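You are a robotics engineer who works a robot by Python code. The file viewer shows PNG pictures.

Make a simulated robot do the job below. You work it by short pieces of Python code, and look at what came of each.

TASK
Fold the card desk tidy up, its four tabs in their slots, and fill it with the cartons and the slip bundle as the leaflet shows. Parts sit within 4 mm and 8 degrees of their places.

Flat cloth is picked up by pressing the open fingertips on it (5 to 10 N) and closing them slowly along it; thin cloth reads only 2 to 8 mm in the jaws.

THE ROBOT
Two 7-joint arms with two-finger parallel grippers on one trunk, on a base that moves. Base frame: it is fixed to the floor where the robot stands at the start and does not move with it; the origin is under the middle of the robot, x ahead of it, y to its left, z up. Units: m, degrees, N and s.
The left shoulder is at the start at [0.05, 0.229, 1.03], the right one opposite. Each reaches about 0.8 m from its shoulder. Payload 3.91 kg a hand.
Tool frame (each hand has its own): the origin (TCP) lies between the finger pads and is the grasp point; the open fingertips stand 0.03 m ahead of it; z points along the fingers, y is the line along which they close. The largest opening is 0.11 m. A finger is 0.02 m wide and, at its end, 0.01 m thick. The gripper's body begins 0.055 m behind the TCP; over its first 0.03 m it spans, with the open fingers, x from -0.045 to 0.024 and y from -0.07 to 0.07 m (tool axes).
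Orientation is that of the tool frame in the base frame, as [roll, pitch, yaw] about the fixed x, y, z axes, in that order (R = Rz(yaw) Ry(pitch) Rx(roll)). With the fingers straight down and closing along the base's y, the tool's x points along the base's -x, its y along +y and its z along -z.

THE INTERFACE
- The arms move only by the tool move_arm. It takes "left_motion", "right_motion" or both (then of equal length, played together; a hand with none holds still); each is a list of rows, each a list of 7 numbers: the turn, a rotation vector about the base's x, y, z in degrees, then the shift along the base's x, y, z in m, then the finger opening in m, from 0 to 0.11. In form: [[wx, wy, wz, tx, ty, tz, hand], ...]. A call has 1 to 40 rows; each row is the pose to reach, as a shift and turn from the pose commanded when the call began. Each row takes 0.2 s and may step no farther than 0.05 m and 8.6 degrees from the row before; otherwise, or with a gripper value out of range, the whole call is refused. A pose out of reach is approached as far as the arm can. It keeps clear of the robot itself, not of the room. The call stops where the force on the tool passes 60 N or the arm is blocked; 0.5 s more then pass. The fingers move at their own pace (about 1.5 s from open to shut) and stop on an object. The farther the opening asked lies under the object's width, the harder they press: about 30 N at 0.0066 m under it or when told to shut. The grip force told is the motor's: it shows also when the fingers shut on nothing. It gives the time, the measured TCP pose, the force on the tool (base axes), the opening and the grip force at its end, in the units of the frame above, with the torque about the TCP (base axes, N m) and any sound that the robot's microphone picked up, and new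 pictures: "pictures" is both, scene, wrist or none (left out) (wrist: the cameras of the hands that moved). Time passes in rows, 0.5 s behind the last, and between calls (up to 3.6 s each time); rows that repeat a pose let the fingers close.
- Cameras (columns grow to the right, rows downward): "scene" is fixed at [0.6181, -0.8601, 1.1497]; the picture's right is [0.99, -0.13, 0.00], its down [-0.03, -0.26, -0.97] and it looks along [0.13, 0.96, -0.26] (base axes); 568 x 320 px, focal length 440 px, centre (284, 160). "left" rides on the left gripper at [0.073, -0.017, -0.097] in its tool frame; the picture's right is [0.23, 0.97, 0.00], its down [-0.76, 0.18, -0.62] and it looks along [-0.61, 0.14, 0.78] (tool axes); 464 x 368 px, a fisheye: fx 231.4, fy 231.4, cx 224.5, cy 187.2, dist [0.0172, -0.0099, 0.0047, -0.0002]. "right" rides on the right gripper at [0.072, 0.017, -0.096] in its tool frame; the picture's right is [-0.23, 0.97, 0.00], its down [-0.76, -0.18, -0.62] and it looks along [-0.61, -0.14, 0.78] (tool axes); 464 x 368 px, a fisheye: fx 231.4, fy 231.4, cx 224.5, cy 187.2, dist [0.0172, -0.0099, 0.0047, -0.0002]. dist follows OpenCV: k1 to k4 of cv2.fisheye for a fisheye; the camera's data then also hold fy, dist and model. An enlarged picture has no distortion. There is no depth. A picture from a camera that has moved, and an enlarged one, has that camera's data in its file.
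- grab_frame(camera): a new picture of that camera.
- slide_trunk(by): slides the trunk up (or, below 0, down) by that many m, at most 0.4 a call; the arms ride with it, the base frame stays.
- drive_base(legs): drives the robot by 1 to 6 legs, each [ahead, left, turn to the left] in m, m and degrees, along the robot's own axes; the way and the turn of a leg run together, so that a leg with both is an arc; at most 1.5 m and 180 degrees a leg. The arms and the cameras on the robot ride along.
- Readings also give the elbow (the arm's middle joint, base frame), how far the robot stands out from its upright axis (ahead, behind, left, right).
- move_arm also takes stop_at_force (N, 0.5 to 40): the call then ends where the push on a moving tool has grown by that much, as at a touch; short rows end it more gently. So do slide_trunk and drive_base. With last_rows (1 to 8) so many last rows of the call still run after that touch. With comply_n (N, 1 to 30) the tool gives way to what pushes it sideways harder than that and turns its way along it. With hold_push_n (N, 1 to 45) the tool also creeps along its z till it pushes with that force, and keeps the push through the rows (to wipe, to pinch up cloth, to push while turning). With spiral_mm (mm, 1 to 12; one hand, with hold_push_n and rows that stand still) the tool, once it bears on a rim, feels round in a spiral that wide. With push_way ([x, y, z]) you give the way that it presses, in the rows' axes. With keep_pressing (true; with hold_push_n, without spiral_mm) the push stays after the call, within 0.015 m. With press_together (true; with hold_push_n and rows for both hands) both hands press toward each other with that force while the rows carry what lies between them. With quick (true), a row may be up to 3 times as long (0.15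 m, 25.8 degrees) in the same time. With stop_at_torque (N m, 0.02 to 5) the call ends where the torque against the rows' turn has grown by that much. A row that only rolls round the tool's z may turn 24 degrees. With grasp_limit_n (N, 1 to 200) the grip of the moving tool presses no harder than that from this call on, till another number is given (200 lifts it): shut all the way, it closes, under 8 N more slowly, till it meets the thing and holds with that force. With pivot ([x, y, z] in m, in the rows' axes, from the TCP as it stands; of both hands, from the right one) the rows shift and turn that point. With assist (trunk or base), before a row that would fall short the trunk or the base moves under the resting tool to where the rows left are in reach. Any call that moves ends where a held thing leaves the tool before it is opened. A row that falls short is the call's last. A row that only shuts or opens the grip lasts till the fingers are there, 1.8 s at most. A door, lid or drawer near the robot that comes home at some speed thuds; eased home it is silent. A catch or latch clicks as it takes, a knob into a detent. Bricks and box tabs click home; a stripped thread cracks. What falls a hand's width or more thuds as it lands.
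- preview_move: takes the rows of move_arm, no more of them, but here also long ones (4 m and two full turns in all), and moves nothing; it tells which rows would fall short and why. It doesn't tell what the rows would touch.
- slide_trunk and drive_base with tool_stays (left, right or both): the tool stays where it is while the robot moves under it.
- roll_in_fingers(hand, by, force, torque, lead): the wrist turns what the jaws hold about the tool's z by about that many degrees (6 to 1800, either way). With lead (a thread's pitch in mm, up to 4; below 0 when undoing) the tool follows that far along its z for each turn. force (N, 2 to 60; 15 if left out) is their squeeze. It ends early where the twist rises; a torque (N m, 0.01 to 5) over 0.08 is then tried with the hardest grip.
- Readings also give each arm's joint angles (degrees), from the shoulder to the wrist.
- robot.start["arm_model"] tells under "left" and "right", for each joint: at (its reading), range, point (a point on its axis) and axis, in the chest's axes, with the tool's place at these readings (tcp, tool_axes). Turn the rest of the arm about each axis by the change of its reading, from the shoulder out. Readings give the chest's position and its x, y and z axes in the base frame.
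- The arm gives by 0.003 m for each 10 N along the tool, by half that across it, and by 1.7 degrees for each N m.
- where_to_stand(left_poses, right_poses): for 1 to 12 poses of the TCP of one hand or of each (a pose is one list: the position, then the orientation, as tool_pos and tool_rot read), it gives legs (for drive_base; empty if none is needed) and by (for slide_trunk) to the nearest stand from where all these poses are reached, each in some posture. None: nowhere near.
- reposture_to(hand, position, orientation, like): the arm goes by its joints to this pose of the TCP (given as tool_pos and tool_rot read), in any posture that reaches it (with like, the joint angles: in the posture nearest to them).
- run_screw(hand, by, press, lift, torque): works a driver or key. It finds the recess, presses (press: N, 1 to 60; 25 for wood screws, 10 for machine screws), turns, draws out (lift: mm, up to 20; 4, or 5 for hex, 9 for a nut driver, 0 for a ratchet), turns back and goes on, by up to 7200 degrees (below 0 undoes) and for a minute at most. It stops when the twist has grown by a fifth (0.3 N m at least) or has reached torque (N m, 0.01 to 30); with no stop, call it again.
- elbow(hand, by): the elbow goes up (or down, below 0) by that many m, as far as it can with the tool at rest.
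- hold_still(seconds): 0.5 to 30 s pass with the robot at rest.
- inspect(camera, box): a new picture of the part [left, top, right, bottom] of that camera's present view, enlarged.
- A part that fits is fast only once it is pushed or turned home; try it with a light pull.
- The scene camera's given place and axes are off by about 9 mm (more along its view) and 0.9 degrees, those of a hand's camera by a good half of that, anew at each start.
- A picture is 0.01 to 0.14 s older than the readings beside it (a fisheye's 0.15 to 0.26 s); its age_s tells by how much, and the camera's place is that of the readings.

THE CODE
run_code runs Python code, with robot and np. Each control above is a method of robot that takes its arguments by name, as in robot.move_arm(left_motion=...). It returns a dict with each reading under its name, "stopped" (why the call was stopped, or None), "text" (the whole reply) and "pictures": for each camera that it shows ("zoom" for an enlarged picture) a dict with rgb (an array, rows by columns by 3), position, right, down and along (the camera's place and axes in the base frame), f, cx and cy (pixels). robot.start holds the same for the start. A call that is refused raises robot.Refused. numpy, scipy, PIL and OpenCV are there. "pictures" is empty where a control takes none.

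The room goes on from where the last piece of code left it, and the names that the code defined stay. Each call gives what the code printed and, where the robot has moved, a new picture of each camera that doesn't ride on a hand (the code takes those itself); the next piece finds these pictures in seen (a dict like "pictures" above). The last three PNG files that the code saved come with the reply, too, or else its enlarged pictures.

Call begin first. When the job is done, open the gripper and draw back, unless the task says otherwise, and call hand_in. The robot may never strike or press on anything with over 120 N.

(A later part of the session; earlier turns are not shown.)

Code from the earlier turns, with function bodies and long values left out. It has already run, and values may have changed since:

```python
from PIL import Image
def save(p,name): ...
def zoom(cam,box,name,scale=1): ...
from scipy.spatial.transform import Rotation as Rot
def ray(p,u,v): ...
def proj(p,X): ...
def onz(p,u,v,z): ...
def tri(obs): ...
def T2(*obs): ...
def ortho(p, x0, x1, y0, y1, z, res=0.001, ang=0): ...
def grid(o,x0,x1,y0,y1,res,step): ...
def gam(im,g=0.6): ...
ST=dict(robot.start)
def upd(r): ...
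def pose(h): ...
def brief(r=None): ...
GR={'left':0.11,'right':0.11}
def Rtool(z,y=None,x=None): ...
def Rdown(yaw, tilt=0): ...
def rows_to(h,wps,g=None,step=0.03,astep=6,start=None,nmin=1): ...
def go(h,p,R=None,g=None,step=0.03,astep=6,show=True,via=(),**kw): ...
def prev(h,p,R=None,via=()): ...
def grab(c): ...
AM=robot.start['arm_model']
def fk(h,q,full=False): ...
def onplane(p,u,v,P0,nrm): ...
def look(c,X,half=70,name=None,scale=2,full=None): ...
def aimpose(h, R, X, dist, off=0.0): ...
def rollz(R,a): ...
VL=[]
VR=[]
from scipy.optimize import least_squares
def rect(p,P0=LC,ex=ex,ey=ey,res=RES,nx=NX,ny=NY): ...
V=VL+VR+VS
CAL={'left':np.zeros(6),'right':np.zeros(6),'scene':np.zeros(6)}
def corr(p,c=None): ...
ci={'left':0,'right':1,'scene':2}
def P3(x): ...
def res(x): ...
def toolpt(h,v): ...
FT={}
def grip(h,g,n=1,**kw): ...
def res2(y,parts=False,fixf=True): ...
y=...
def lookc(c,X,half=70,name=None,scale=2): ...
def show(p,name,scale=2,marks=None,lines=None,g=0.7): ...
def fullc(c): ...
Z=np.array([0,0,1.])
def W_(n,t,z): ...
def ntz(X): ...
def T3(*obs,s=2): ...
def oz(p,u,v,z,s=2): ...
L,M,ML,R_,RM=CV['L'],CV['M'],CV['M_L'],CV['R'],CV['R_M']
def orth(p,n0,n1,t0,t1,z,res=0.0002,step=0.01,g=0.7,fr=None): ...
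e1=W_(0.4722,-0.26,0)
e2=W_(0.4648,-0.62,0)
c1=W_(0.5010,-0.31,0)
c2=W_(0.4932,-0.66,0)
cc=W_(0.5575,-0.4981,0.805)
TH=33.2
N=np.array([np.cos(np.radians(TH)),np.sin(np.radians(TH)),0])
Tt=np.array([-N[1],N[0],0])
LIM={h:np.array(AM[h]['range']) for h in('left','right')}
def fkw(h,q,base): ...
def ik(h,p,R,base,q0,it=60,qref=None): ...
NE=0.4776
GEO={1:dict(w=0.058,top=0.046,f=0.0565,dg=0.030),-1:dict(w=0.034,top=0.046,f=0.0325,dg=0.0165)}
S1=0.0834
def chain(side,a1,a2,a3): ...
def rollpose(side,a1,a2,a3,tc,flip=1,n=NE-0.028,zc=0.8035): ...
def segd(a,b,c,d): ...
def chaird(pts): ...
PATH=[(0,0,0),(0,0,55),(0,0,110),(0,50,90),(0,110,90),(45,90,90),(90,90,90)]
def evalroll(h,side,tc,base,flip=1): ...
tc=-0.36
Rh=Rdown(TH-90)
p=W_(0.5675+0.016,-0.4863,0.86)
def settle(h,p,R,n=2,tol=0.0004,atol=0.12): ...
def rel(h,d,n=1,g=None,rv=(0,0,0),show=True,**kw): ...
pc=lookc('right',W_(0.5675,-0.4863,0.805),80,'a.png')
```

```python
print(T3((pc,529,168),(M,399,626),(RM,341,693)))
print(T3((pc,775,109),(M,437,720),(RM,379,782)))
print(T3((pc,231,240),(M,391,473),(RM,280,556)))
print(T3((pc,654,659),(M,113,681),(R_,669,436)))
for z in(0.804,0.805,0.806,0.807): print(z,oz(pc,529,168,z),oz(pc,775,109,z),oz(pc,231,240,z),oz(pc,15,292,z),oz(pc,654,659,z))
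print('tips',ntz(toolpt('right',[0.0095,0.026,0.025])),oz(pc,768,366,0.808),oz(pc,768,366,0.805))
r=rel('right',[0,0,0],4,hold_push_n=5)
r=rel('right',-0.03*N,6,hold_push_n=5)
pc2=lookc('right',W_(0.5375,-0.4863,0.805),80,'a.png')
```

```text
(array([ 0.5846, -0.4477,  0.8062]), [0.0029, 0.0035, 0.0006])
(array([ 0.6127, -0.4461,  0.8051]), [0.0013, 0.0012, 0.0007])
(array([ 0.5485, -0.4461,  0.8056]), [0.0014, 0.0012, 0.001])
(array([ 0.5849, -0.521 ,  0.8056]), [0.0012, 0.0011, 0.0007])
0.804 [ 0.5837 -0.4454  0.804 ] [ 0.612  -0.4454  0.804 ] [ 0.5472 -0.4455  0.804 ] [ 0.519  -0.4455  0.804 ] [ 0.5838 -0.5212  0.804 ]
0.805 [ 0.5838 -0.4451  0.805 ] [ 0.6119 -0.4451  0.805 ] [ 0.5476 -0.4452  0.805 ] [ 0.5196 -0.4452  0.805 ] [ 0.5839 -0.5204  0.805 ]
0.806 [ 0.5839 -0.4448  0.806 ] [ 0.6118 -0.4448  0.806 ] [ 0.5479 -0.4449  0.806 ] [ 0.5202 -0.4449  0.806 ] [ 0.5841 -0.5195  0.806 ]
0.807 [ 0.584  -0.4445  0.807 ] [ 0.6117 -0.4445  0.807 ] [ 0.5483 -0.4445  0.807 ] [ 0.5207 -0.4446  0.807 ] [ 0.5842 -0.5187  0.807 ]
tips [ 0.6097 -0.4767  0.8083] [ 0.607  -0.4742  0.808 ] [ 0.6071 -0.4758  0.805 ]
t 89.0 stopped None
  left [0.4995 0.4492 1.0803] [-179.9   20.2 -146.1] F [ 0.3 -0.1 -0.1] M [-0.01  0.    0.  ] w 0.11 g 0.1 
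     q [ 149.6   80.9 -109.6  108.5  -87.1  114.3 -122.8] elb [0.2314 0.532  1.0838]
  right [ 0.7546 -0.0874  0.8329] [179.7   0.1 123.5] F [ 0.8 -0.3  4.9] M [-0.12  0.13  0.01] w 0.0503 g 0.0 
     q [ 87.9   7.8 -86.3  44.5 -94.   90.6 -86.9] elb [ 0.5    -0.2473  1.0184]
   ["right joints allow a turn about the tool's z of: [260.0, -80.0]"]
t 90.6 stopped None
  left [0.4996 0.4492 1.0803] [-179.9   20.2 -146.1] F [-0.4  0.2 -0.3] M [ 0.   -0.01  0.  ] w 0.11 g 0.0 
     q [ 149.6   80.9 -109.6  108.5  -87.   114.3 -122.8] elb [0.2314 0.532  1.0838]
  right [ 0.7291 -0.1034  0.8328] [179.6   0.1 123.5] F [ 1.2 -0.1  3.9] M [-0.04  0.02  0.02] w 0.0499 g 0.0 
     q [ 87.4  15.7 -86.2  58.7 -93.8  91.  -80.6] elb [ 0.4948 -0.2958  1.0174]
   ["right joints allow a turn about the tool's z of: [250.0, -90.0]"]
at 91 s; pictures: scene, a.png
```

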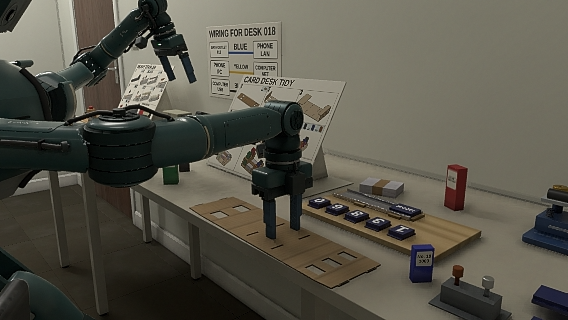

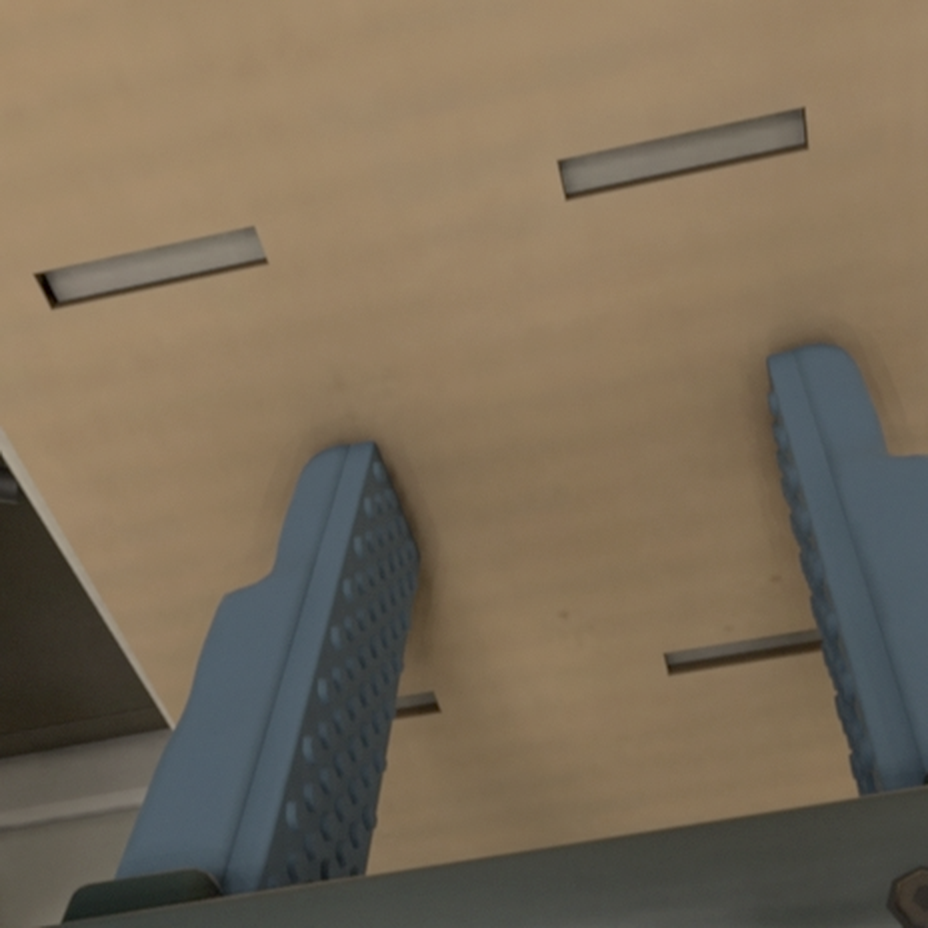

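```python
def tips(h):
    w=ST[h+'_gripper_width']
    return np.array([toolpt(h,[sx*0.0095,s*(w/2+0.0006),0.025]) for s in(-1,1) for sx in(-1,1)])
show(pc2,'a.png',marks=tips('right'))
f=grab('right'); p,R=pose('right'); print(R.inv().apply(f['position']-p),R.inv().apply(f['along']),R.inv().apply(f['right']))
v=FT['right',0.11,1]; print(v['tool'][1].inv().apply(v['position']-v['tool'][0]),v['tool'][1].inv().apply(v['along']),v['tool'][1].inv().apply(v['right']))
print(CAL, pc2['f'],pc2['cx'],pc2['cy'])
```

```text
[ 0.0734  0.0156 -0.097 ] [-0.6048 -0.1416  0.7837] [-0.2279  0.9737  0.0001]
[ 0.0716  0.0179 -0.0981] [-0.6069 -0.1425  0.7818] [-0.2281  0.9736  0.0004]
{'left': array([-0.0024, -0.0038,  0.0031, -0.004 ,  0.0045,  0.0017]), 'right': array([-0.0052,  0.0003,  0.0044, -0.0014,  0.0015, -0.0161]), 'scene': array([ 0.0147,  0.0017,  0.0024,  0.011 ,  0.0082, -0.0133])} 595.4 290.0 310.4
at 91 s; pictures: a.png
```

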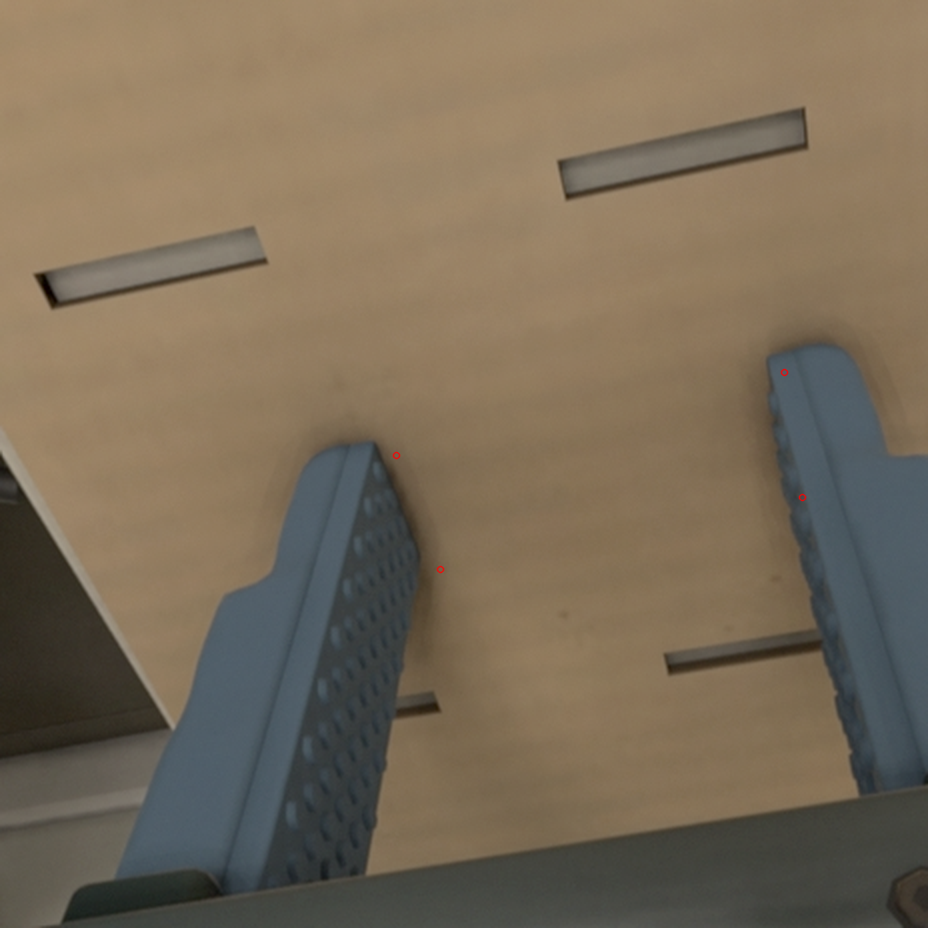

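```python
for v in VR+[FT['right',0.11,1],FT['right',0.02,1]]+VL+[FT['left',0.11,1],FT['left',0.02,1]]:
    p,R=v['tool']; M=np.c_[v['right'],v['down'],v['along']]
    print(v['cam'],R.inv().apply(v['position']-p)*1000,(R.inv()*Rot.from_matrix(M)).as_euler('xyz',degrees=True).round(2))
r=robot.grab_frame(camera='right'); print(r['text'], r.keys())
for i in range(3):
    r=upd(robot.hold_still(seconds=0.5)); f=grab('right'); p,R=pose('right'); print(r['time'],p,r['right_tool_rot'],f['position'],R.inv().apply(f['position']-p)*1000,r['right_mean force'],r['chest position'])
```

```text
right [ 73.0854  15.8747 -97.773 ] [-38.52   0.05 103.1 ]
right [ 73.3377  17.3718 -94.6662] [-38.49  -0.09 103.13]
right [ 72.7574  17.9907 -95.8941] [-38.5   -0.01 103.08]
right [ 74.1931  16.242  -95.133 ] [-38.53  -0.   103.13]
right [ 75.5969  16.2302 -95.6447] [-38.6    0.03 103.06]
right [ 74.4991  15.8738 -96.5837] [-38.38   0.08 103.22]
right [ 73.3335  17.3295 -94.8836] [-38.69  -0.16 103.05]
right [ 72.9213  19.8458 -96.7432] [-38.54  -0.03 103.11]
right [ 73.6639  15.2403 -96.2113] [-38.54  -0.18 103.12]
right [ 71.6438  17.9088 -98.088 ] [-38.57  -0.02 103.19]
right [ 71.6438  17.9088 -98.088 ] [-38.56  -0.02 103.19]
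left [ 74.1782 -16.2144 -96.4491] [-38.59  -0.03  76.8 ]
left [ 72.8771 -16.6406 -97.5493] [-38.66  -0.02  76.9 ]
left [ 73.8254 -17.4141 -97.4599] [-38.48   0.18  76.88]
left [ 71.8959 -16.5139 -96.7513] [-38.44   0.04  76.86]
left [ 71.9656 -16.7049 -96.738 ] [-38.57  -0.11  76.76]
left [ 72.1619 -19.3522 -97.6777] [-38.71   0.06  76.67]
left [ 72.167  -17.7007 -97.2245] [-38.56  -0.1   76.84]
left [ 72.829  -16.9647 -95.8135] [-38.62  -0.06  76.95]
left [ 74.0899 -16.3374 -97.8331] [-38.53   0.03  76.93]
left [ 71.9001 -16.2464 -97.1776] [-38.69   0.22  76.83]
left [ 71.9001 -16.2464 -97.1776] [-38.69   0.22  76.83]
taken dict_keys(['stopped', 'text', 'taken', 'pictures'])
91.1 [ 0.7291 -0.1034  0.8327] [179.6, 0.0, 123.5] [ 0.701  -0.0338  0.9298] [ 73.5479  15.6601 -96.993 ] [1.56, 0.82, 4.19] [0.1407, 0.0002, 1.0293]
91.7 [ 0.7291 -0.1034  0.8327] [179.6, 0.0, 123.5] [ 0.701  -0.0338  0.9298] [ 73.5479  15.6601 -96.993 ] [1.45, 1.08, 4.41] [0.1407, 0.0002, 1.0293]
92.2 [ 0.7291 -0.1034  0.8327] [179.6, 0.0, 123.5] [ 0.701  -0.0338  0.9298] [ 73.5479  15.6601 -96.993 ] [1.44, 0.99, 4.31] [0.1407, 0.0002, 1.0293]
at 92 s; pictures: scene
```

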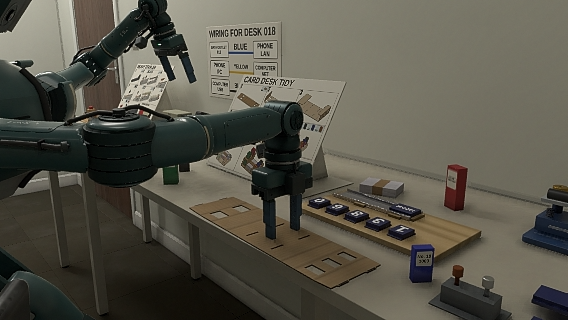

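```python
CAMT={'left':np.array([0.0725,-0.017,-0.0965]),'right':np.array([0.0725,0.017,-0.0965])}
CAMR={'left':Rot.from_euler('xyz',[-38.56,0,76.86],degrees=True),'right':Rot.from_euler('xyz',[-38.56,0,103.14],degrees=True)}
def tool_from_raw(v,h):
    R=Rot.from_matrix(np.c_[v['right'],v['down'],v['along']])*CAMR[h].inv()
    return np.array(v['position'])-R.apply(CAMT[h]),R
def fuse(v):
    h=v['cam']
    if h=='scene': return v
    p1,R1=tool_from_raw(v,h); p2,R2=v['tool']
    p=(p1+p2)/2; R=Rot.from_rotvec((R2*R1.inv()).as_rotvec()/2)*R1
    q=dict(v); q['position']=p+R.apply(CAMT[h]); q['right'],q['down'],q['along']=(R*CAMR[h]).as_matrix().T; q['tool']=(p,R)
    return q
Vraw=list(V); FTraw=dict(FT)
for k in FT: FT[k]=fuse(FTraw[k])
FS=1e-5
for name,VV in(('raw',Vraw),('fused',[fuse(v) for v in Vraw])):
    V=VV
    s2=least_squares(res2,y,loss='soft_l1',f_scale=2,x_scale=0.002,max_nfev=15); y=s2.x
    o,fo,nz=res2(y,True)
    print(name,'cost',s2.cost)
    for k,c in enumerate(ci): print(c,np.degrees(y[6*k:6*k+3]),y[6*k+3:6*k+6]*1000)
    print('plane',y[18:21],'fing',y[-6:],'fo',fo.std(0),'noise deg',np.degrees(nz[:,:3]).std(0),'mm',nz[:,3:].std(0)*1000)
```

```text
raw cost 85.2313951617715
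left [-0.131  -0.2221  0.1816] [-3.0717  4.3294  2.6827]
right [-0.3049  0.0003  0.2553] [ -0.4667   1.1969 -15.2919]
scene [0.8442 0.1157 0.1486] [ 10.3647   7.9367 -10.166 ]
plane [ 0.0209  0.0226 -0.0156] fing [-0.0004  0.0008 -0.0023  0.     -0.      0.    ] fo [1.7171 1.6626] noise deg [0.0362 0.0356 0.0422] mm [0.5014 0.3707 0.4425]
fused cost 58.348859028339234
left [-0.1244 -0.1947  0.1357] [-3.1914  3.4309  3.8335]
right [-0.2876  0.0139  0.1921] [ -0.5561   0.1998 -13.7171]
scene [0.8217 0.0919 0.1222] [11.4109  7.8157 -6.5953]
plane [ 0.0201  0.0224 -0.0155] fing [-0.0004  0.0007 -0.0008  0.      0.      0.    ] fo [1.2703 1.4826] noise deg [0.0252 0.0307 0.0335] mm [0.3274 0.2649 0.299 ]
at 92 s; pictures: none, as the robot has not moved
```

```python
for k,c in enumerate(ci): CAL[c]=y[6*k:6*k+6].copy()
def fin(p,c):
    p['cam']=c
    if c!='scene':
        p['tool']=pose(c); p['w']=ST[c+'_gripper_width']; p=fuse(p)
    return corr(p)
def fullc(c): return fin(grab(c),c)
def lookc(c,X,half=70,name=None,scale=2):
    f=fullc(c); uv=proj(f,X)[0]; H,W=f['rgb'].shape[:2]
    hx,hy=(half,half) if np.isscalar(half) else half
    l=int(np.clip(uv[0]-hx,0,W-2*hx)); t=int(np.clip(uv[1]-hy,0,H-2*hy))
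    p=fin(robot.inspect(camera=c,box=[l,t,l+2*hx,t+2*hy])['pictures']['zoom'],c)
    if name: show(p,name,scale)
    return p
def tips(p):
    P,R=p['tool']; w=p['w']
    return np.array([P+R.apply([sx*0.0096,s*(w/2+0.0007),0.0292]) for s in(-1,1) for sx in(-1,1)])
r=rel('right',0.12*Tt,14,hold_push_n=5,show=False)
r=rel('right',-0.036*N,7,hold_push_n=5)
pc2=lookc('right',W_(0.50,-0.366,0.805),90)
show(pc2,'a.png',marks=tips(pc2))
Image.fromarray(orth(pc2,0.42,0.58,-0.44,-0.29,0.8035)).save('b.png')
```

```text
t 97.2 stopped None
  left [0.4996 0.4492 1.0803] [-179.9   20.2 -146.1] F [-0.2  0.6 -0.4] M [-0.02  0.01  0.01] w 0.11 g 0.1 
     q [ 149.6   80.9 -109.6  108.5  -87.   114.3 -122.8] elb [0.2314 0.532  1.0838]
  right [ 0.6324 -0.0232  0.8344] [179.8   0.1 123.5] F [1.9 0.7 5.8] M [-0.07  0.08 -0.01] w 0.05 g 0.1 
     q [ 86.7  15.  -86.5  81.8 -93.8  92.1 -56.9] elb [ 0.4952 -0.2855  1.013 ]
   ["right joints allow a turn about the tool's z of: [230.0, -110.0]"]
at 97 s; pictures: scene, a.png, b.png
```

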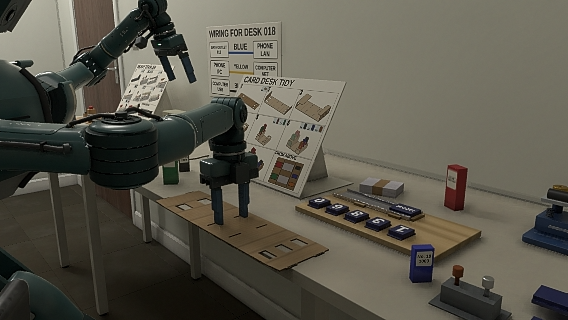

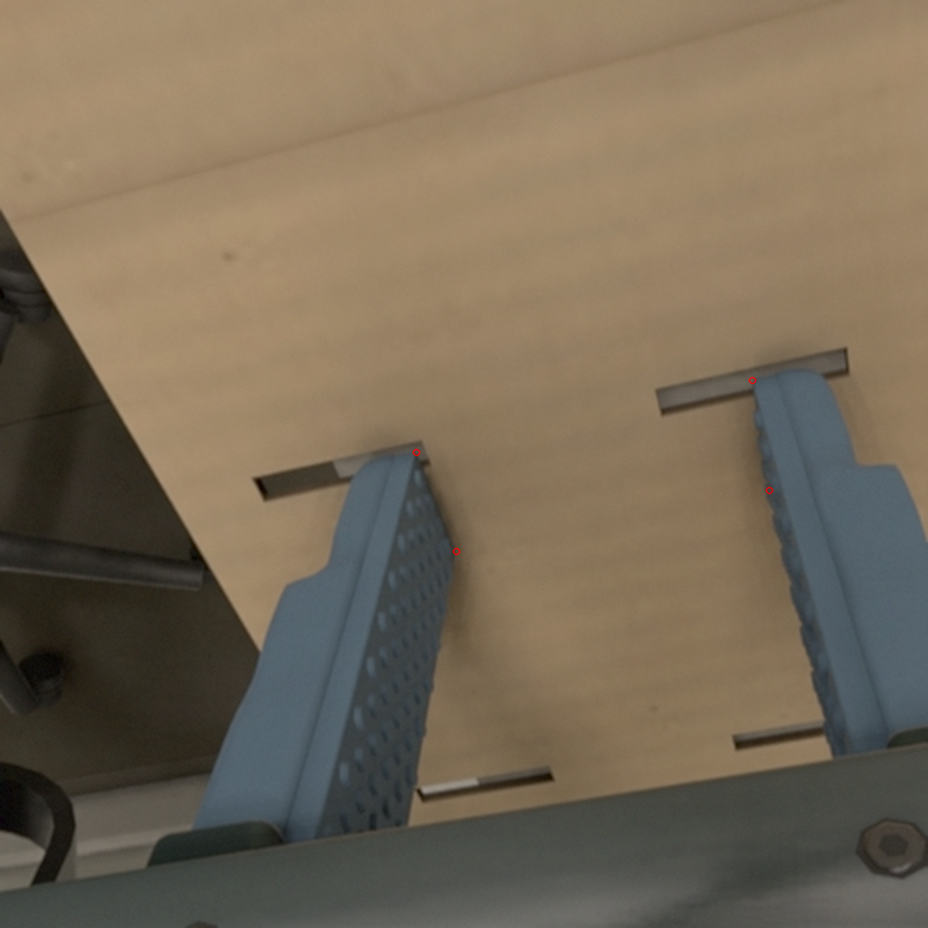

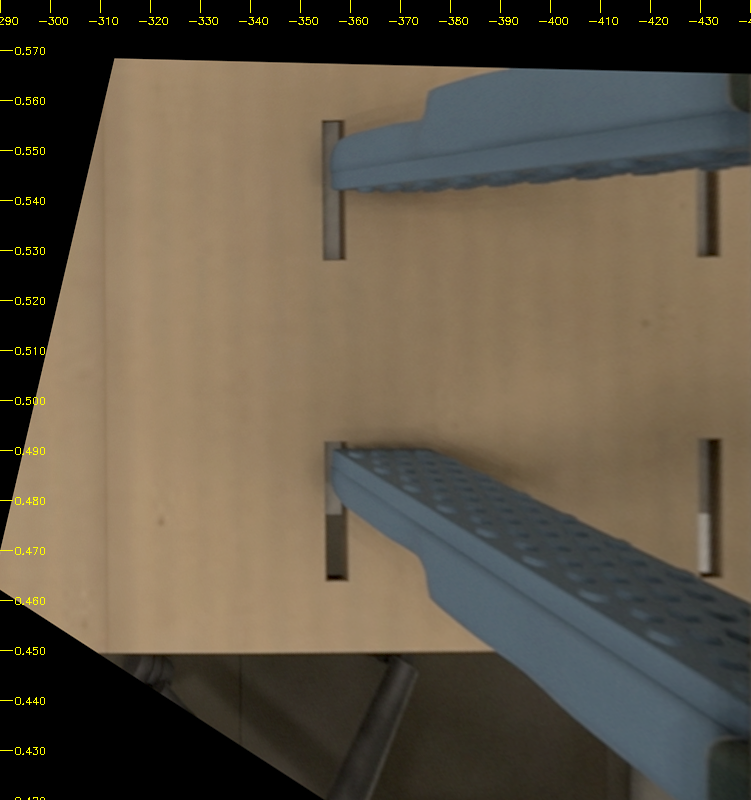

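```python
def evalhold(tc,base,yaw):
    p=W_(NE+0.04,tc,0.833); best=None
    for q7 in(-100,0,100):
        r=ik('left',p,Rdown(yaw),base,[90,15,-80,60,-90,90,q7],50)
        if best is None or r[1]<best[1]-1e-4: best=r
    return best[0].round(0),round(best[1],3),best[2][3].round(2)
for tc in(-0.36,-0.39):
  for base in([0.09,0.06,-10,1.03],[0.09,0.08,-20,1.03],[0.08,0.06,-15,1.10]):
    print(tc,base,'hold',*evalhold(tc,base,TH+90))
    for side in(1,-1):
        ev=evalroll('right',side,tc,base)
        for o in (ev[0],ev[4],ev[-1]): print('   ',side,*o)
```

```text
-0.36 [0.09, 0.06, -10, 1.03] hold [ 94.   8. -99.  64. -83.  84.   9.] 0.0 [0.49 0.25 1.05]
    1 [ -8.   1. -51. 116. -22. -20. -75.] 0.0 0.17 0.21 [ 0.07 -0.16  0.72]
    1 [ -1.   5. -33. 120.  22. -28.  94.] 0.0 0.23 0.18 [ 0.11 -0.19  0.72]
    1 [ -2.  -5. -15. 116.  48. -39. 133.] 0.0 0.2 0.23 [ 0.11 -0.14  0.72]
    -1 [  23.   17.  -10.   81.  -85.   38. -162.] 0.0 0.37 0.1 [ 0.22 -0.28  0.76]
    -1 [  39.   45.  -58.  106. -164.   10. -172.] 0.276 0.45 0.14 [ 0.22 -0.4   0.85]
    -1 [ 122.  -23. -147.  122. -164.   90. -156.] 0.218 0.32 0.38 [ 0.37 -0.09  1.16]
-0.36 [0.09, 0.08, -20, 1.03] hold [ 95.  21. -99.  75. -84.  84.  16.] 0.0 [0.52 0.26 1.05]
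    1 [ -1.   3. -57. 113. -12. -21. -78.] 0.0 0.18 0.22 [ 0.07 -0.15  0.72]
    1 [  7.   5. -40. 114.  31. -27.  90.] 0.0 0.24 0.19 [ 0.1  -0.19  0.72]
    1 [  5.  -4. -23. 108.  53. -38. 132.] 0.0 0.22 0.23 [ 0.11 -0.14  0.72]
    -1 [ 66.  32. -93.  67.  41.  27. 123.] 0.0 0.48 0.11 [ 0.24 -0.38  0.92]
    -1 [ 46.  33. -63.  92. -45.   3. -10.] 0.0 0.44 0.14 [ 0.19 -0.37  0.85]
    -1 [ 48.  34. -74.  98. -68.  -8. -56.] 0.0 0.43 0.14 [ 0.2  -0.37  0.86]
-0.36 [0.08, 0.06, -15, 1.1] hold [ 86.  15. -98.  66. -91.  80.  10.] 0.0 [0.5  0.25 1.07]
    1 [ -8.  -1. -50. 100. -11.  -6. -86.] 0.0 0.15 0.24 [ 0.05 -0.15  0.79]
    1 [  2.   5. -38. 105.  43. -16.  74.] 0.0 0.23 0.19 [ 0.09 -0.2   0.79]
    1 [  3.   2. -26. 100.  67. -24. 119.] 0.0 0.24 0.2 [ 0.1  -0.19  0.79]
    -1 [ 59.  31. -92.  59.  46.  33. 115.] 0.0 0.47 0.11 [ 0.26 -0.37  0.95]
    -1 [ 31.  29. -50.  86. -35.   9. -34.] 0.0 0.41 0.16 [ 0.18 -0.34  0.87]
    -1 [ 21.  22. -42.  90. -69.  10. -81.] 0.0 0.36 0.14 [ 0.16 -0.3   0.83]
-0.39 [0.09, 0.06, -10, 1.03] hold [ 93.   1. -97.  52. -83.  86.   4.] 0.0 [0.48 0.21 1.04]
    1 [ -5.   4. -48. 117. -15. -21. -77.] 0.0 0.19 0.19 [ 0.08 -0.18  0.72]
    1 [  2.   7. -29. 119.  30. -28.  90.] 0.0 0.25 0.16 [ 0.12 -0.21  0.72]
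    1 [  2.  -3. -12. 113.  53. -40. 132.] 0.0 0.22 0.21 [ 0.13 -0.16  0.72]
    -1 [  27.   15.   -5.   74.  -84.   44. -166.] 0.0 0.37 0.1 [ 0.24 -0.28  0.77]
    -1 [  38.   44.  -54.   97. -164.   -2. -172.] 0.274 0.46 0.13 [ 0.22 -0.4   0.85]
    -1 [ 122.  -23. -147.  122. -164.   88. -153.] 0.245 0.32 0.38 [ 0.37 -0.09  1.17]
-0.39 [0.09, 0.08, -20, 1.03] hold [ 94.  15. -99.  64. -83.  85.  12.] 0.0 [0.52 0.23 1.05]
    1 [  3.   6. -55. 113.  -5. -20. -79.] 0.0 0.2 0.2 [ 0.08 -0.18  0.72]
    1 [ 10.   7. -37. 112.  39. -27.  87.] 0.0 0.27 0.17 [ 0.12 -0.2   0.73]
    1 [  9.  -1. -21. 105.  58. -39. 131.] 0.0 0.24 0.21 [ 0.13 -0.16  0.73]
    -1 [  71.   29. -101.   58.   43.   33.  128.] 0.0 0.48 0.11 [ 0.26 -0.37  0.94]
    -1 [ 46.  32. -59.  87. -42.   9. -14.] 0.0 0.45 0.14 [ 0.2  -0.36  0.85]
    -1 [ 39.  30. -57.  93. -72.   5. -60.] 0.0 0.42 0.11 [ 0.18 -0.35  0.82]
-0.39 [0.08, 0.06, -15, 1.1] hold [ 85.   8. -97.  55. -90.  81.   6.] 0.0 [0.49 0.21 1.07]
    1 [ -4.   2. -49. 101.  -6.  -6. -85.] 0.0 0.18 0.22 [ 0.06 -0.17  0.79]
    1 [  5.   8. -36. 103.  51. -16.  70.] 0.0 0.26 0.18 [ 0.1  -0.22  0.79]
    1 [  7.   6. -26.  97.  73. -24. 117.] 0.0 0.27 0.18 [ 0.12 -0.21  0.8 ]
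    -1 [ 61.  28. -95.  50.  41.  38. 123.] 0.0 0.46 0.11 [ 0.27 -0.36  0.96]
    -1 [ 33.  28. -49.  81. -34.  14. -34.] 0.0 0.42 0.16 [ 0.19 -0.35  0.87]
    -1 [ 22.  21. -38.  86. -66.  15. -85.] 0.0 0.36 0.14 [ 0.16 -0.3   0.83]
at 97 s; pictures: none, as the robot has not moved
```

```python
rel('right',[0,0,0.012],3,show=False)
rel('right',-0.027*Tt+0.008*N,3,show=False)
rel('right',[0,0,-0.007],2,show=False)
rel('right',[0,0,-0.008],10,stop_at_force=3,show=False)
rel('right',[0,0,0],3,hold_push_n=4,show=False)
r=rel('right',-0.008*N,4,hold_push_n=4)
rel('right',[0,0,0.004],2,show=False)
rel('right',[0,0,0.06]-0.04*Tt-0.01*N,5,g=0.11)
upd(robot.hold_still(seconds=0.5))
pc=lookc('right',W_(0.50,-0.394,0.805),80)
Image.fromarray(orth(pc,0.42,0.58,-0.49,-0.29,0.8035)).save('b.png')
```

```text
t 104.1 stopped None
  left [0.4997 0.4492 1.0803] [-179.9   20.2 -146.1] F [-0.2  0.3  0. ] M [-0.02  0.01  0.01] w 0.11 g 0.0 
     q [ 149.6   80.9 -109.6  108.5  -87.   114.3 -122.8] elb [0.2314 0.532  1.0838]
  right [ 0.6481 -0.0451  0.8336] [179.7   0.1 123.5] F [-0.2  0.8  3.3] M [-0.04  0.04  0.04] w 0.05 g 0.1 
     q [ 86.7  17.4 -86.3  80.2 -93.8  91.9 -60.8] elb [ 0.4929 -0.3038  1.012 ]
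   ["right joints allow a turn about the tool's z of: [230.0, -110.0]"]
t 106.2 stopped None
  left [0.4999 0.4492 1.0803] [-179.9   20.2 -146.1] F [-0.6 -0.2  0.2] M [-0.04 -0.01 -0.01] w 0.11 g 0.0 
     q [ 149.6   80.9 -109.6  108.5  -87.   114.3 -122.8] elb [0.2314 0.532  1.0838]
  right [ 0.6623 -0.0848  0.8957] [179.7   0.1 123.6] F [ 0.2 -0.1 -0.6] M [0.02 0.   0.01] w 0.1097 g 0.0 
     q [ 92.2  21.8 -83.   79.4 -89.6  97.8 -65.8] elb [ 0.4865 -0.3248  1.0403]
   ["right joints allow a turn about the tool's z of: [230.0, -100.0]"]
at 107 s; pictures: scene, b.png
```

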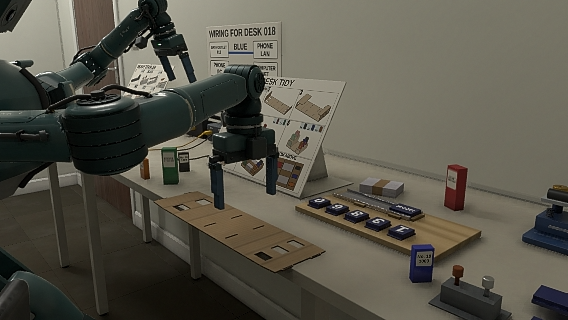

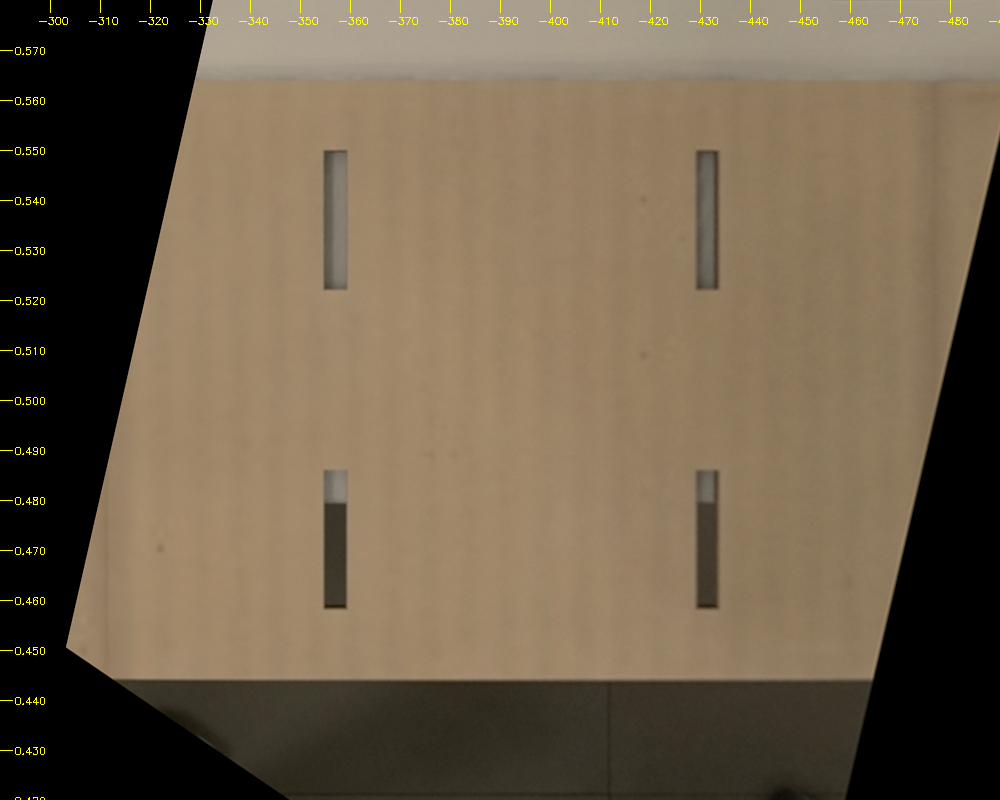

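```python
NE=0.479; TC=-0.3942; NF=0.444; ZC=0.8035; S1=0.083
print(prev('right',[0.60,-0.08,1.0],Rdown(-20,35)))
go('right',[0.60,-0.08,1.0],Rdown(-20,35))
r=upd(robot.drive_base(legs=[[-0.05,0.076,0],[0,0,-20]])); print(r['text'])
```

```text
every row is in reach
t 108.9 stopped None
  left [0.4999 0.4493 1.0803] [-179.9   20.2 -146.1] F [0.6 0.9 0.1] M [-0.02  0.03  0.01] w 0.11 g 0.1 
     q [ 149.6   80.9 -109.6  108.5  -87.   114.3 -122.8] elb [0.2314 0.532  1.0838]
  right [ 0.5994 -0.0789  1.0003] [-179.7   35.   159.9] F [-0.1  0.1 -0.5] M [ 0.   -0.01 -0.04] w 0.1097 g 0.1 
     q [ 112.8   24.4  -90.6  110.3 -101.4  100.3  -77.4] elb [ 0.4575 -0.3387  1.1401]
   ["right joints allow a turn about the tool's z of: [250.0, -90.0]"]
time: 111.4
left_tool_pos: [0.582, 0.3767, 1.0798]
left_tool_rot: [179.8, 20.2, -165.9]
left_ft_force: [-0.9, -0.3, -0.1]
left_moment: [-0.03, -0.03, 0.0]
left_gripper_width: 0.11
left_grasp_force: 0.0
left_joint angles: [149.6, 80.9, -109.6, 108.5, -87.0, 114.3, -122.8]
left_elbow: [0.3566, 0.5462, 1.0843]
right_tool_pos: [0.494, -0.1547, 0.9986]
right_tool_rot: [-179.8, 34.8, 140.0]
right_ft_force: [-0.4, -0.1, 0.9]
right_moment: [0.01, -0.01, -0.02]
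right_gripper_width: 0.1097
right_grasp_force: 0.2
right_joint angles: [112.8, 24.4, -90.5, 110.4, -101.3, 100.3, -77.3]
right_elbow: [0.2747, -0.3504, 1.1434]
trunk travel left (down, up): [-0.249, 0.254]
robot x, y, heading: [0.093, 0.0756, -20.4]
stands out: [0.504, 0.295, 0.594, 0.392]
chest position: [0.0907, 0.0763, 1.0297]
chest axes: [[0.9399, -0.3413, 0.0], [0.3413, 0.9399, -0.0001], [0.0, 0.0001, 1.0]]
at 111 s; pictures: scene
```

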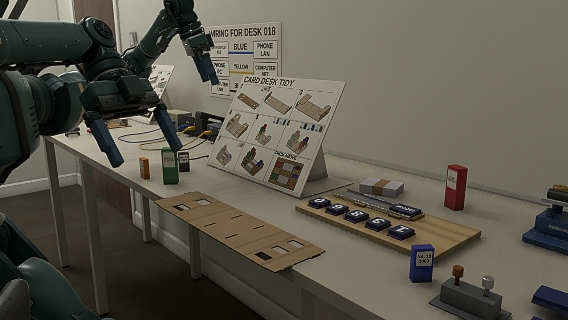

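```python
def base_now():
    c=ST['chest position']; a=np.array(ST['chest axes']); return [c[0],c[1],np.degrees(np.arctan2(a[1,0],a[0,0])),c[2]]
B=base_now(); print(B, fkw('right',ST['right_joint angles'],B)[0])
def jpath(h,q0,q1,B,n=8):
    for s in np.linspace(0,1,n+1):
        q=np.array(q0)+(np.array(q1)-q0)*s; p,R,pts,_=fkw(h,q,B)
        print('  %.2f'%s,'tcp ntz',ntz(p).round(3),'wrist',ntz(pts[5]).round(2),'elb',pts[3].round(2),'chair',round(chaird(pts),3))
pI=W_(0.39,-0.36,0.90); RI=Rtool(N,x=Z)
qI,e,pts=ik('right',pI,RI,B,[15,10,-35,110,30,-25,120]); print(qI,e)
qI2,e,pts=ik('right',pI,RI,B,[15,10,-35,110,-60,-25,-60]); print(qI2,e)
jpath('right',ST['right_joint angles'],qI2,B)
print(prev('right',pI,RI))
```

```text
[0.0907, 0.0763, np.float64(19.957161117241533), 1.0297] [0.5486 0.1586 0.9998]
[-23.7022  -2.5386  37.0308 144.      69.7439 -51.4157 138.5996] 0.029043256385460563
[  5.5976 108.1049 -58.8092 144.     -69.5928 -60.8955 -40.1373] 0.027942797302029122
  0.00 tcp ntz [ 0.546 -0.168  1.   ] wrist [ 0.46 -0.11  1.16] elb [ 0.51 -0.13  1.14] chair 0.346
  0.12 tcp ntz [ 0.538 -0.148  0.928] wrist [ 0.47 -0.17  1.1 ] elb [ 0.52 -0.18  1.07] chair 0.291
  0.25 tcp ntz [ 0.521 -0.135  0.889] wrist [ 0.46 -0.23  1.04] elb [ 0.5  -0.24  1.02] chair 0.226
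  0.38 tcp ntz [ 0.507 -0.14   0.874] wrist [ 0.43 -0.27  0.99] elb [ 0.47 -0.29  0.98] chair 0.17
  0.50 tcp ntz [ 0.495 -0.17   0.87 ] wrist [ 0.39 -0.31  0.94] elb [ 0.43 -0.34  0.96] chair 0.121
  0.62 tcp ntz [ 0.481 -0.219  0.869] wrist [ 0.34 -0.34  0.91] elb [ 0.38 -0.38  0.97] chair 0.082
  0.75 tcp ntz [ 0.459 -0.278  0.87 ] wrist [ 0.29 -0.36  0.89] elb [ 0.34 -0.4   1.01] chair 0.068
  0.88 tcp ntz [ 0.429 -0.336  0.877] wrist [ 0.24 -0.37  0.88] elb [ 0.32 -0.41  1.06] chair 0.098
  1.00 tcp ntz [ 0.394 -0.384  0.893] wrist [ 0.2  -0.38  0.89] elb [ 0.32 -0.4   1.11] chair 0.133
every row is in reach
at 111 s; pictures: scene
```

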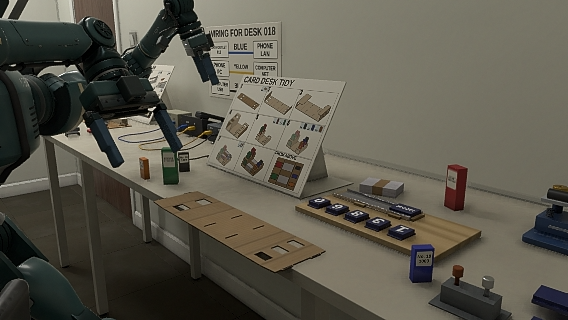

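```python
def base_now():
    c=ST['chest position']; a=np.array(ST['chest axes']); return [c[0],c[1],float(np.degrees(np.arctan2(a[0,1],a[0,0]))),c[2]]
B=base_now(); print(B, fkw('right',ST['right_joint angles'],B)[0])
qI,e,pts=ik('right',pI,RI,B,[15,10,-35,110,30,-25,120]); print(qI,e)
jpath('right',ST['right_joint angles'],qI,B)
p1,R1=rollpose(1,0,0,0,TC,n=0.40); p1[2]+=0.0
q1,e,pts=ik('right',p1,R1,B,[3,6,-55,113,-5,-20,-79]); print(q1,e)
p2=W_(0.39,-0.25,0.90)
q2,e,pts=ik('right',p2,R1,B,[3,6,-55,113,-5,-20,-79]); print(q2,e)
jpath('right',ST['right_joint angles'],q2,B)
```

```text
[0.0907, 0.0763, -19.957161117241533, 1.0297] [ 0.4947 -0.1544  0.9998]
[  7.3661  -3.2    -12.3256 121.4211  52.7064 -54.735  140.8316] 1.8818321466525074e-16
  0.00 tcp ntz [ 0.329 -0.4    1.   ] wrist [ 0.3  -0.3   1.16] elb [ 0.27 -0.35  1.14] chair 0.215
  0.12 tcp ntz [ 0.361 -0.257  0.95 ] wrist [ 0.31 -0.28  1.13] elb [ 0.3  -0.34  1.08] chair 0.168
  0.25 tcp ntz [ 0.362 -0.133  0.992] wrist [ 0.31 -0.27  1.11] elb [ 0.32 -0.33  1.02] chair 0.148
  0.38 tcp ntz [ 0.358 -0.091  1.092] wrist [ 0.31 -0.27  1.09] elb [ 0.32 -0.31  0.95] chair 0.161
  0.50 tcp ntz [ 0.37  -0.145  1.178] wrist [ 0.3  -0.29  1.07] elb [ 0.3  -0.29  0.89] chair 0.189
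  0.62 tcp ntz [ 0.395 -0.252  1.19 ] wrist [ 0.29 -0.31  1.05] elb [ 0.27 -0.26  0.83] chair 0.162
  0.75 tcp ntz [ 0.418 -0.346  1.12 ] wrist [ 0.27 -0.33  1.01] elb [ 0.23 -0.23  0.78] chair 0.158
  0.88 tcp ntz [ 0.419 -0.384  1.006] wrist [ 0.24 -0.35  0.96] elb [ 0.18 -0.19  0.75] chair 0.18
  1.00 tcp ntz [ 0.39 -0.36  0.9 ] wrist [ 0.2  -0.36  0.9 ] elb [ 0.12 -0.16  0.73] chair 0.213
[  1.4463  15.4863 -57.8104 121.2367 -15.6916 -20.3923 -65.7861] 3.1580903388889457e-16
[ 19.1366  23.2202 -52.0649 132.4437   5.3362 -34.787  -65.1574] 3.975430261644993e-16
  0.00 tcp ntz [ 0.329 -0.4    1.   ] wrist [ 0.3  -0.3   1.16] elb [ 0.27 -0.35  1.14] chair 0.215
  0.12 tcp ntz [ 0.349 -0.302  0.93 ] wrist [ 0.3  -0.29  1.11] elb [ 0.29 -0.36  1.09] chair 0.168
  0.25 tcp ntz [ 0.35  -0.2    0.916] wrist [ 0.3  -0.29  1.07] elb [ 0.3  -0.36  1.03] chair 0.138
  0.38 tcp ntz [ 0.349 -0.129  0.95 ] wrist [ 0.29 -0.29  1.04] elb [ 0.29 -0.36  0.97] chair 0.138
  0.50 tcp ntz [ 0.355 -0.107  1.002] wrist [ 0.28 -0.28  1.01] elb [ 0.28 -0.35  0.92] chair 0.153
  0.62 tcp ntz [ 0.371 -0.132  1.039] wrist [ 0.26 -0.27  0.98] elb [ 0.25 -0.34  0.87] chair 0.159
  0.75 tcp ntz [ 0.391 -0.183  1.034] wrist [ 0.24 -0.27  0.95] elb [ 0.21 -0.33  0.82] chair 0.12
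  0.88 tcp ntz [ 0.401 -0.231  0.983] wrist [ 0.22 -0.26  0.92] elb [ 0.17 -0.31  0.79] chair 0.095
  1.00 tcp ntz [ 0.39 -0.25  0.9 ] wrist [ 0.2  -0.25  0.9 ] elb [ 0.12 -0.29  0.76] chair 0.09
at 111 s; pictures: none, as the robot has not moved
```

```python
q2,e,pts=ik('right',p2,R1,B,[10,8,-45,125,5,-30,-70],qref=np.array([10,8,-45,125,5,-30,-70.])); print(q2,e,pts[3],chaird(pts))
def repost(h,p,R,like=None):
    kw={} if like is None else dict(like=[float(a) for a in like])
    r=upd(robot.reposture_to(hand=h,position=[float(a) for a in p],orientation=[float(a) for a in R.as_euler('xyz',degrees=True)],**kw)); brief(r); return r
print(R1.as_matrix())
r=repost('right',p2,R1,q2)
```

```text
[ 14.9004  19.9189 -48.0389 132.4421  10.6514 -35.5216 -74.2582] 2.668875873864468e-16 [ 0.112  -0.2726  0.7466] 0.10403034866906603
[[ 0.5476  0.      0.8368]
 [-0.8368  0.      0.5476]
 [ 0.     -1.      0.    ]]
t 115.3 stopped None
  left [0.5821 0.3765 1.0797] [ 179.9   20.2 -165.9] F [0.9 0.5 0.4] M [-0.01  0.01  0.01] w 0.11 g 0.1 
     q [ 149.5   81.1 -109.7  108.8  -87.2  114.2 -122.8] elb [0.3578 0.5441 1.0833]
  right [0.4626 0.0037 0.9001] [-90.1   0.1 -56.7] F [-1.1 -0.2  0.5] M [ 0.01 -0.02 -0.03] w 0.1097 g 0.0 
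     q [  72.8   34.2 -104.1  132.3  -33.1  -48.7    9.6] elb [ 0.2425 -0.3904  0.9458]
at 115 s; pictures: scene
```

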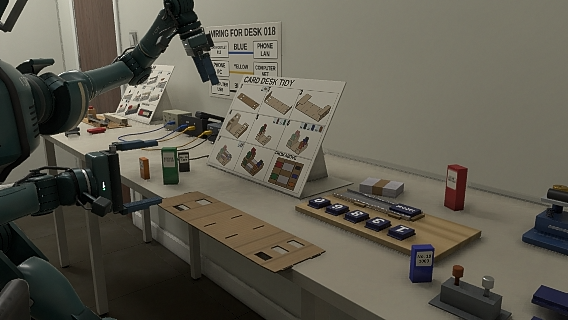

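```python
RH=Rdown(TH+90)
pH=W_(0.522,TC,0.87)
via=[(W_(0.55,-0.15,1.05),Rdown(60,8)),(W_(0.525,TC,0.97),RH)]
print(prev('left',pH,RH,via=via))
go('left',pH,RH,g=0.045,via=via)
```

```text
every row is in reach
t 120.4 stopped None
  left [ 0.6503 -0.0438  0.8703] [-180.     0.2  -56.9] F [-0.5  0.   0.1] M [ 0.01  0.   -0.01] w 0.0449 g 0.0 
     q [ 109.3   10.4 -120.8   62.9  -60.    76.4    6.6] elb [0.5032 0.2121 1.1209]
  right [0.4625 0.004  0.9004] [-90.   -0.1 -56.6] F [ 0.7  0.4 -0.6] M [0.01 0.04 0.04] w 0.1097 g 0.0 
     q [  73.3   34.2 -103.9  132.5  -32.4  -48.8    9.4] elb [ 0.2445 -0.3913  0.9471]
   ["left joints allow a turn about the tool's z of: [180.0, -170.0]"]
at 120 s; pictures: scene
```

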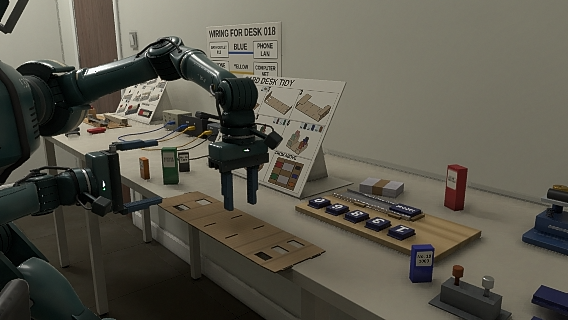

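```python
rel('left',np.array([0,0,-0.031])+0.001*N,4,show=False)
rel('left',[0,0,-0.012],16,stop_at_force=3)
rel('left',[0,0,0],4,hold_push_n=12,keep_pressing=True)
pl=lookc('left',W_(0.505,TC,0.805),90)
show(pl,'a.png',marks=tips(pl))
Image.fromarray(orth(pl,0.42,0.58,-0.49,-0.29,ZC)).save('b.png')
```

```text
t 124.3 stopped stopped in row 12 (left hand): the force on the tool changed by as much as was asked; the commanded pose now lies on the row's line, as far along as the tool got
  left [ 0.653 -0.043  0.834] [-180.     0.1  -56.9] F [0.2 0.8 1.1] M [ 0.    0.   -0.01] w 0.0449 g 0.0 
     q [ 106.4   10.  -123.2   63.2  -60.7   72.2    6.7] elb [0.5113 0.2062 1.1063]
  right [0.4626 0.004  0.9003] [-90.1  -0.1 -56.6] F [0.2 0.1 0.9] M [-0.03  0.01 -0.02] w 0.1097 g 0.1 
     q [  73.1   34.2 -104.   132.4  -32.6  -48.7    9.4] elb [ 0.2437 -0.3933  0.944 ]
   ["left joints allow a turn about the tool's z of: [180.0, -170.0]", "stopped in row 12 (left hand): the force on the tool changed by as much as was asked; the commanded pose now lies on the row's line, as far along as the tool got"]
t 125.3 stopped None
  left [ 0.653  -0.0429  0.8338] [-179.9   -0.2  -57. ] F [-1.4  2.3 13.5] M [ 0.04  0.09 -0.02] w 0.0449 g 0.1 
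     q [ 106.2   10.  -123.1   63.1  -60.8   72.1    6.6] elb [0.512  0.2076 1.1065]
  right [0.4621 0.004  0.9008] [-90.   -0.2 -56.6] F [ 0.8 -0.3 -0.1] M [ 0.    0.02 -0.02] w 0.1097 g 0.1 
     q [  73.1   34.2 -104.   132.4  -32.7  -48.7    9.5] elb [ 0.2445 -0.39    0.9449]
   ["left joints allow a turn about the tool's z of: [180.0, -170.0]"]
at 125 s; pictures: scene, a.png, b.png
```

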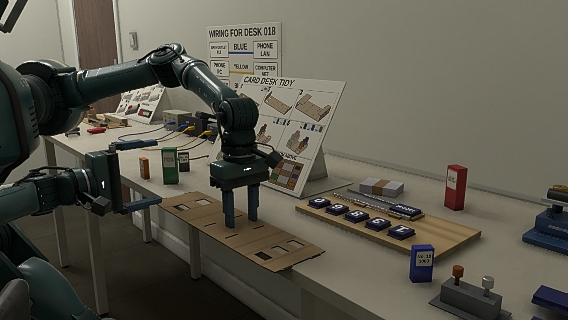

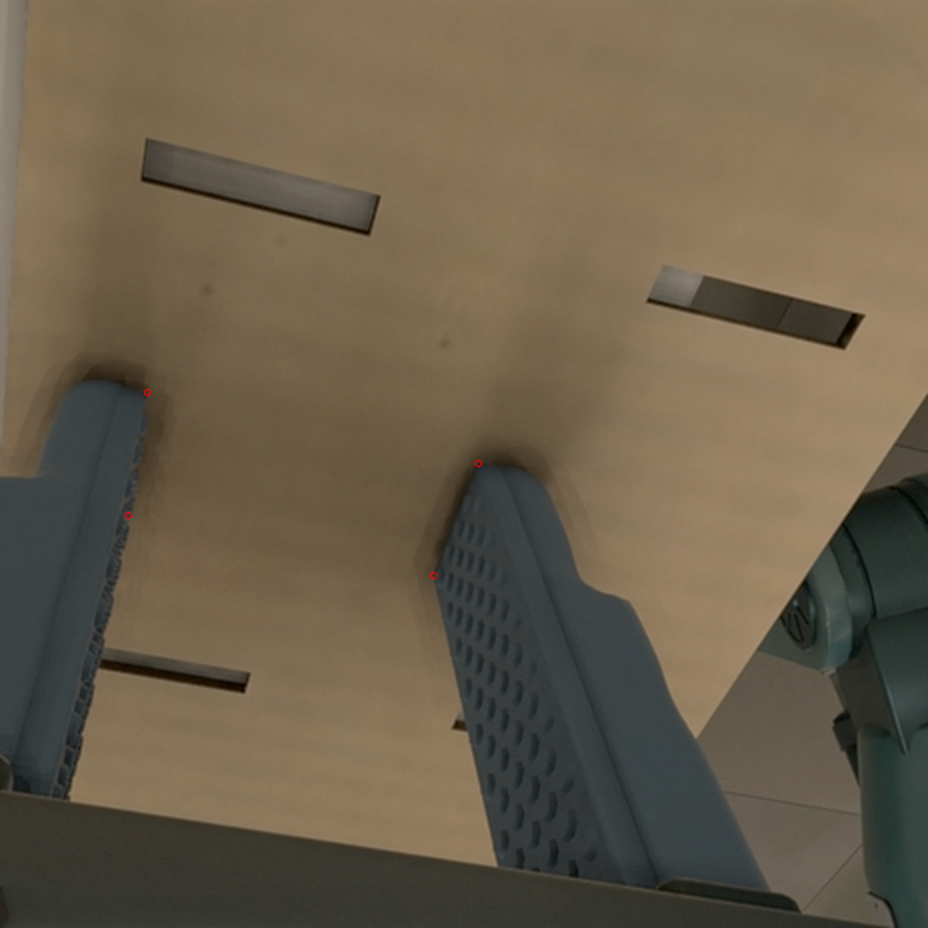

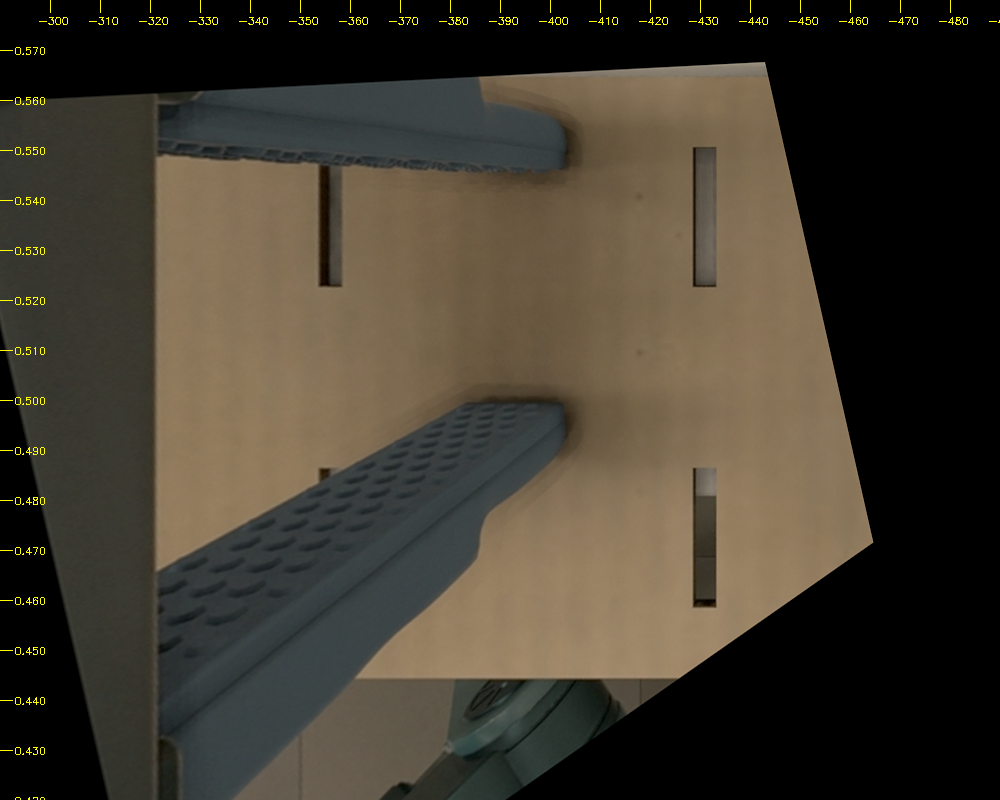

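```python
CMD={'right':(p2,R1),'left':None}
ZM=0.8025
def goc(h,wps,g=None,step=0.02,astep=5,show=True,preview=False,**kw):
    rows=rows_to(h,wps,g,step,astep,start=CMD[h])
    if preview: return robot.preview_move(**{h+'_motion':rows})['text']
    if g is not None: GR[h]=g
    r=upd(robot.move_arm(**{h+'_motion':rows},**kw))
    Rl=[R for p,R in wps if R is not None]
    CMD[h]=(np.array(wps[-1][0]),Rl[-1] if Rl else CMD[h][1])
    if r['stopped'] or 'short' in r['text']: print('!!! CMD uncertain:',r['stopped'])
    if show: brief(r); print('  err ntz mm',(ntz(pose(h)[0]-CMD[h][0])*1000).round(1),'deg',ntz((pose(h)[1]*CMD[h][1].inv()).as_rotvec(degrees=True)).round(2))
    return r
NG=NE-0.0335
def rp(side,a1,a2,a3,flip=1,n=None): return rollpose(side,a1,a2,a3,TC,flip,NG if n is None else n,ZM)
pa,Ra=rp(1,0,0,0,n=0.40)
wp=[(pa+[0,0,0.04],Ra),(pa,Ra)]
print(goc('right',wp,preview=True))
print(goc('right',wp+[rp(1,0,0,0)]+[rp(1,0,2,a) for a in range(10,131,20)],preview=True,step=0.04,astep=8))
```

```text
every row is in reach
every row is in reach
at 125 s; pictures: scene
```

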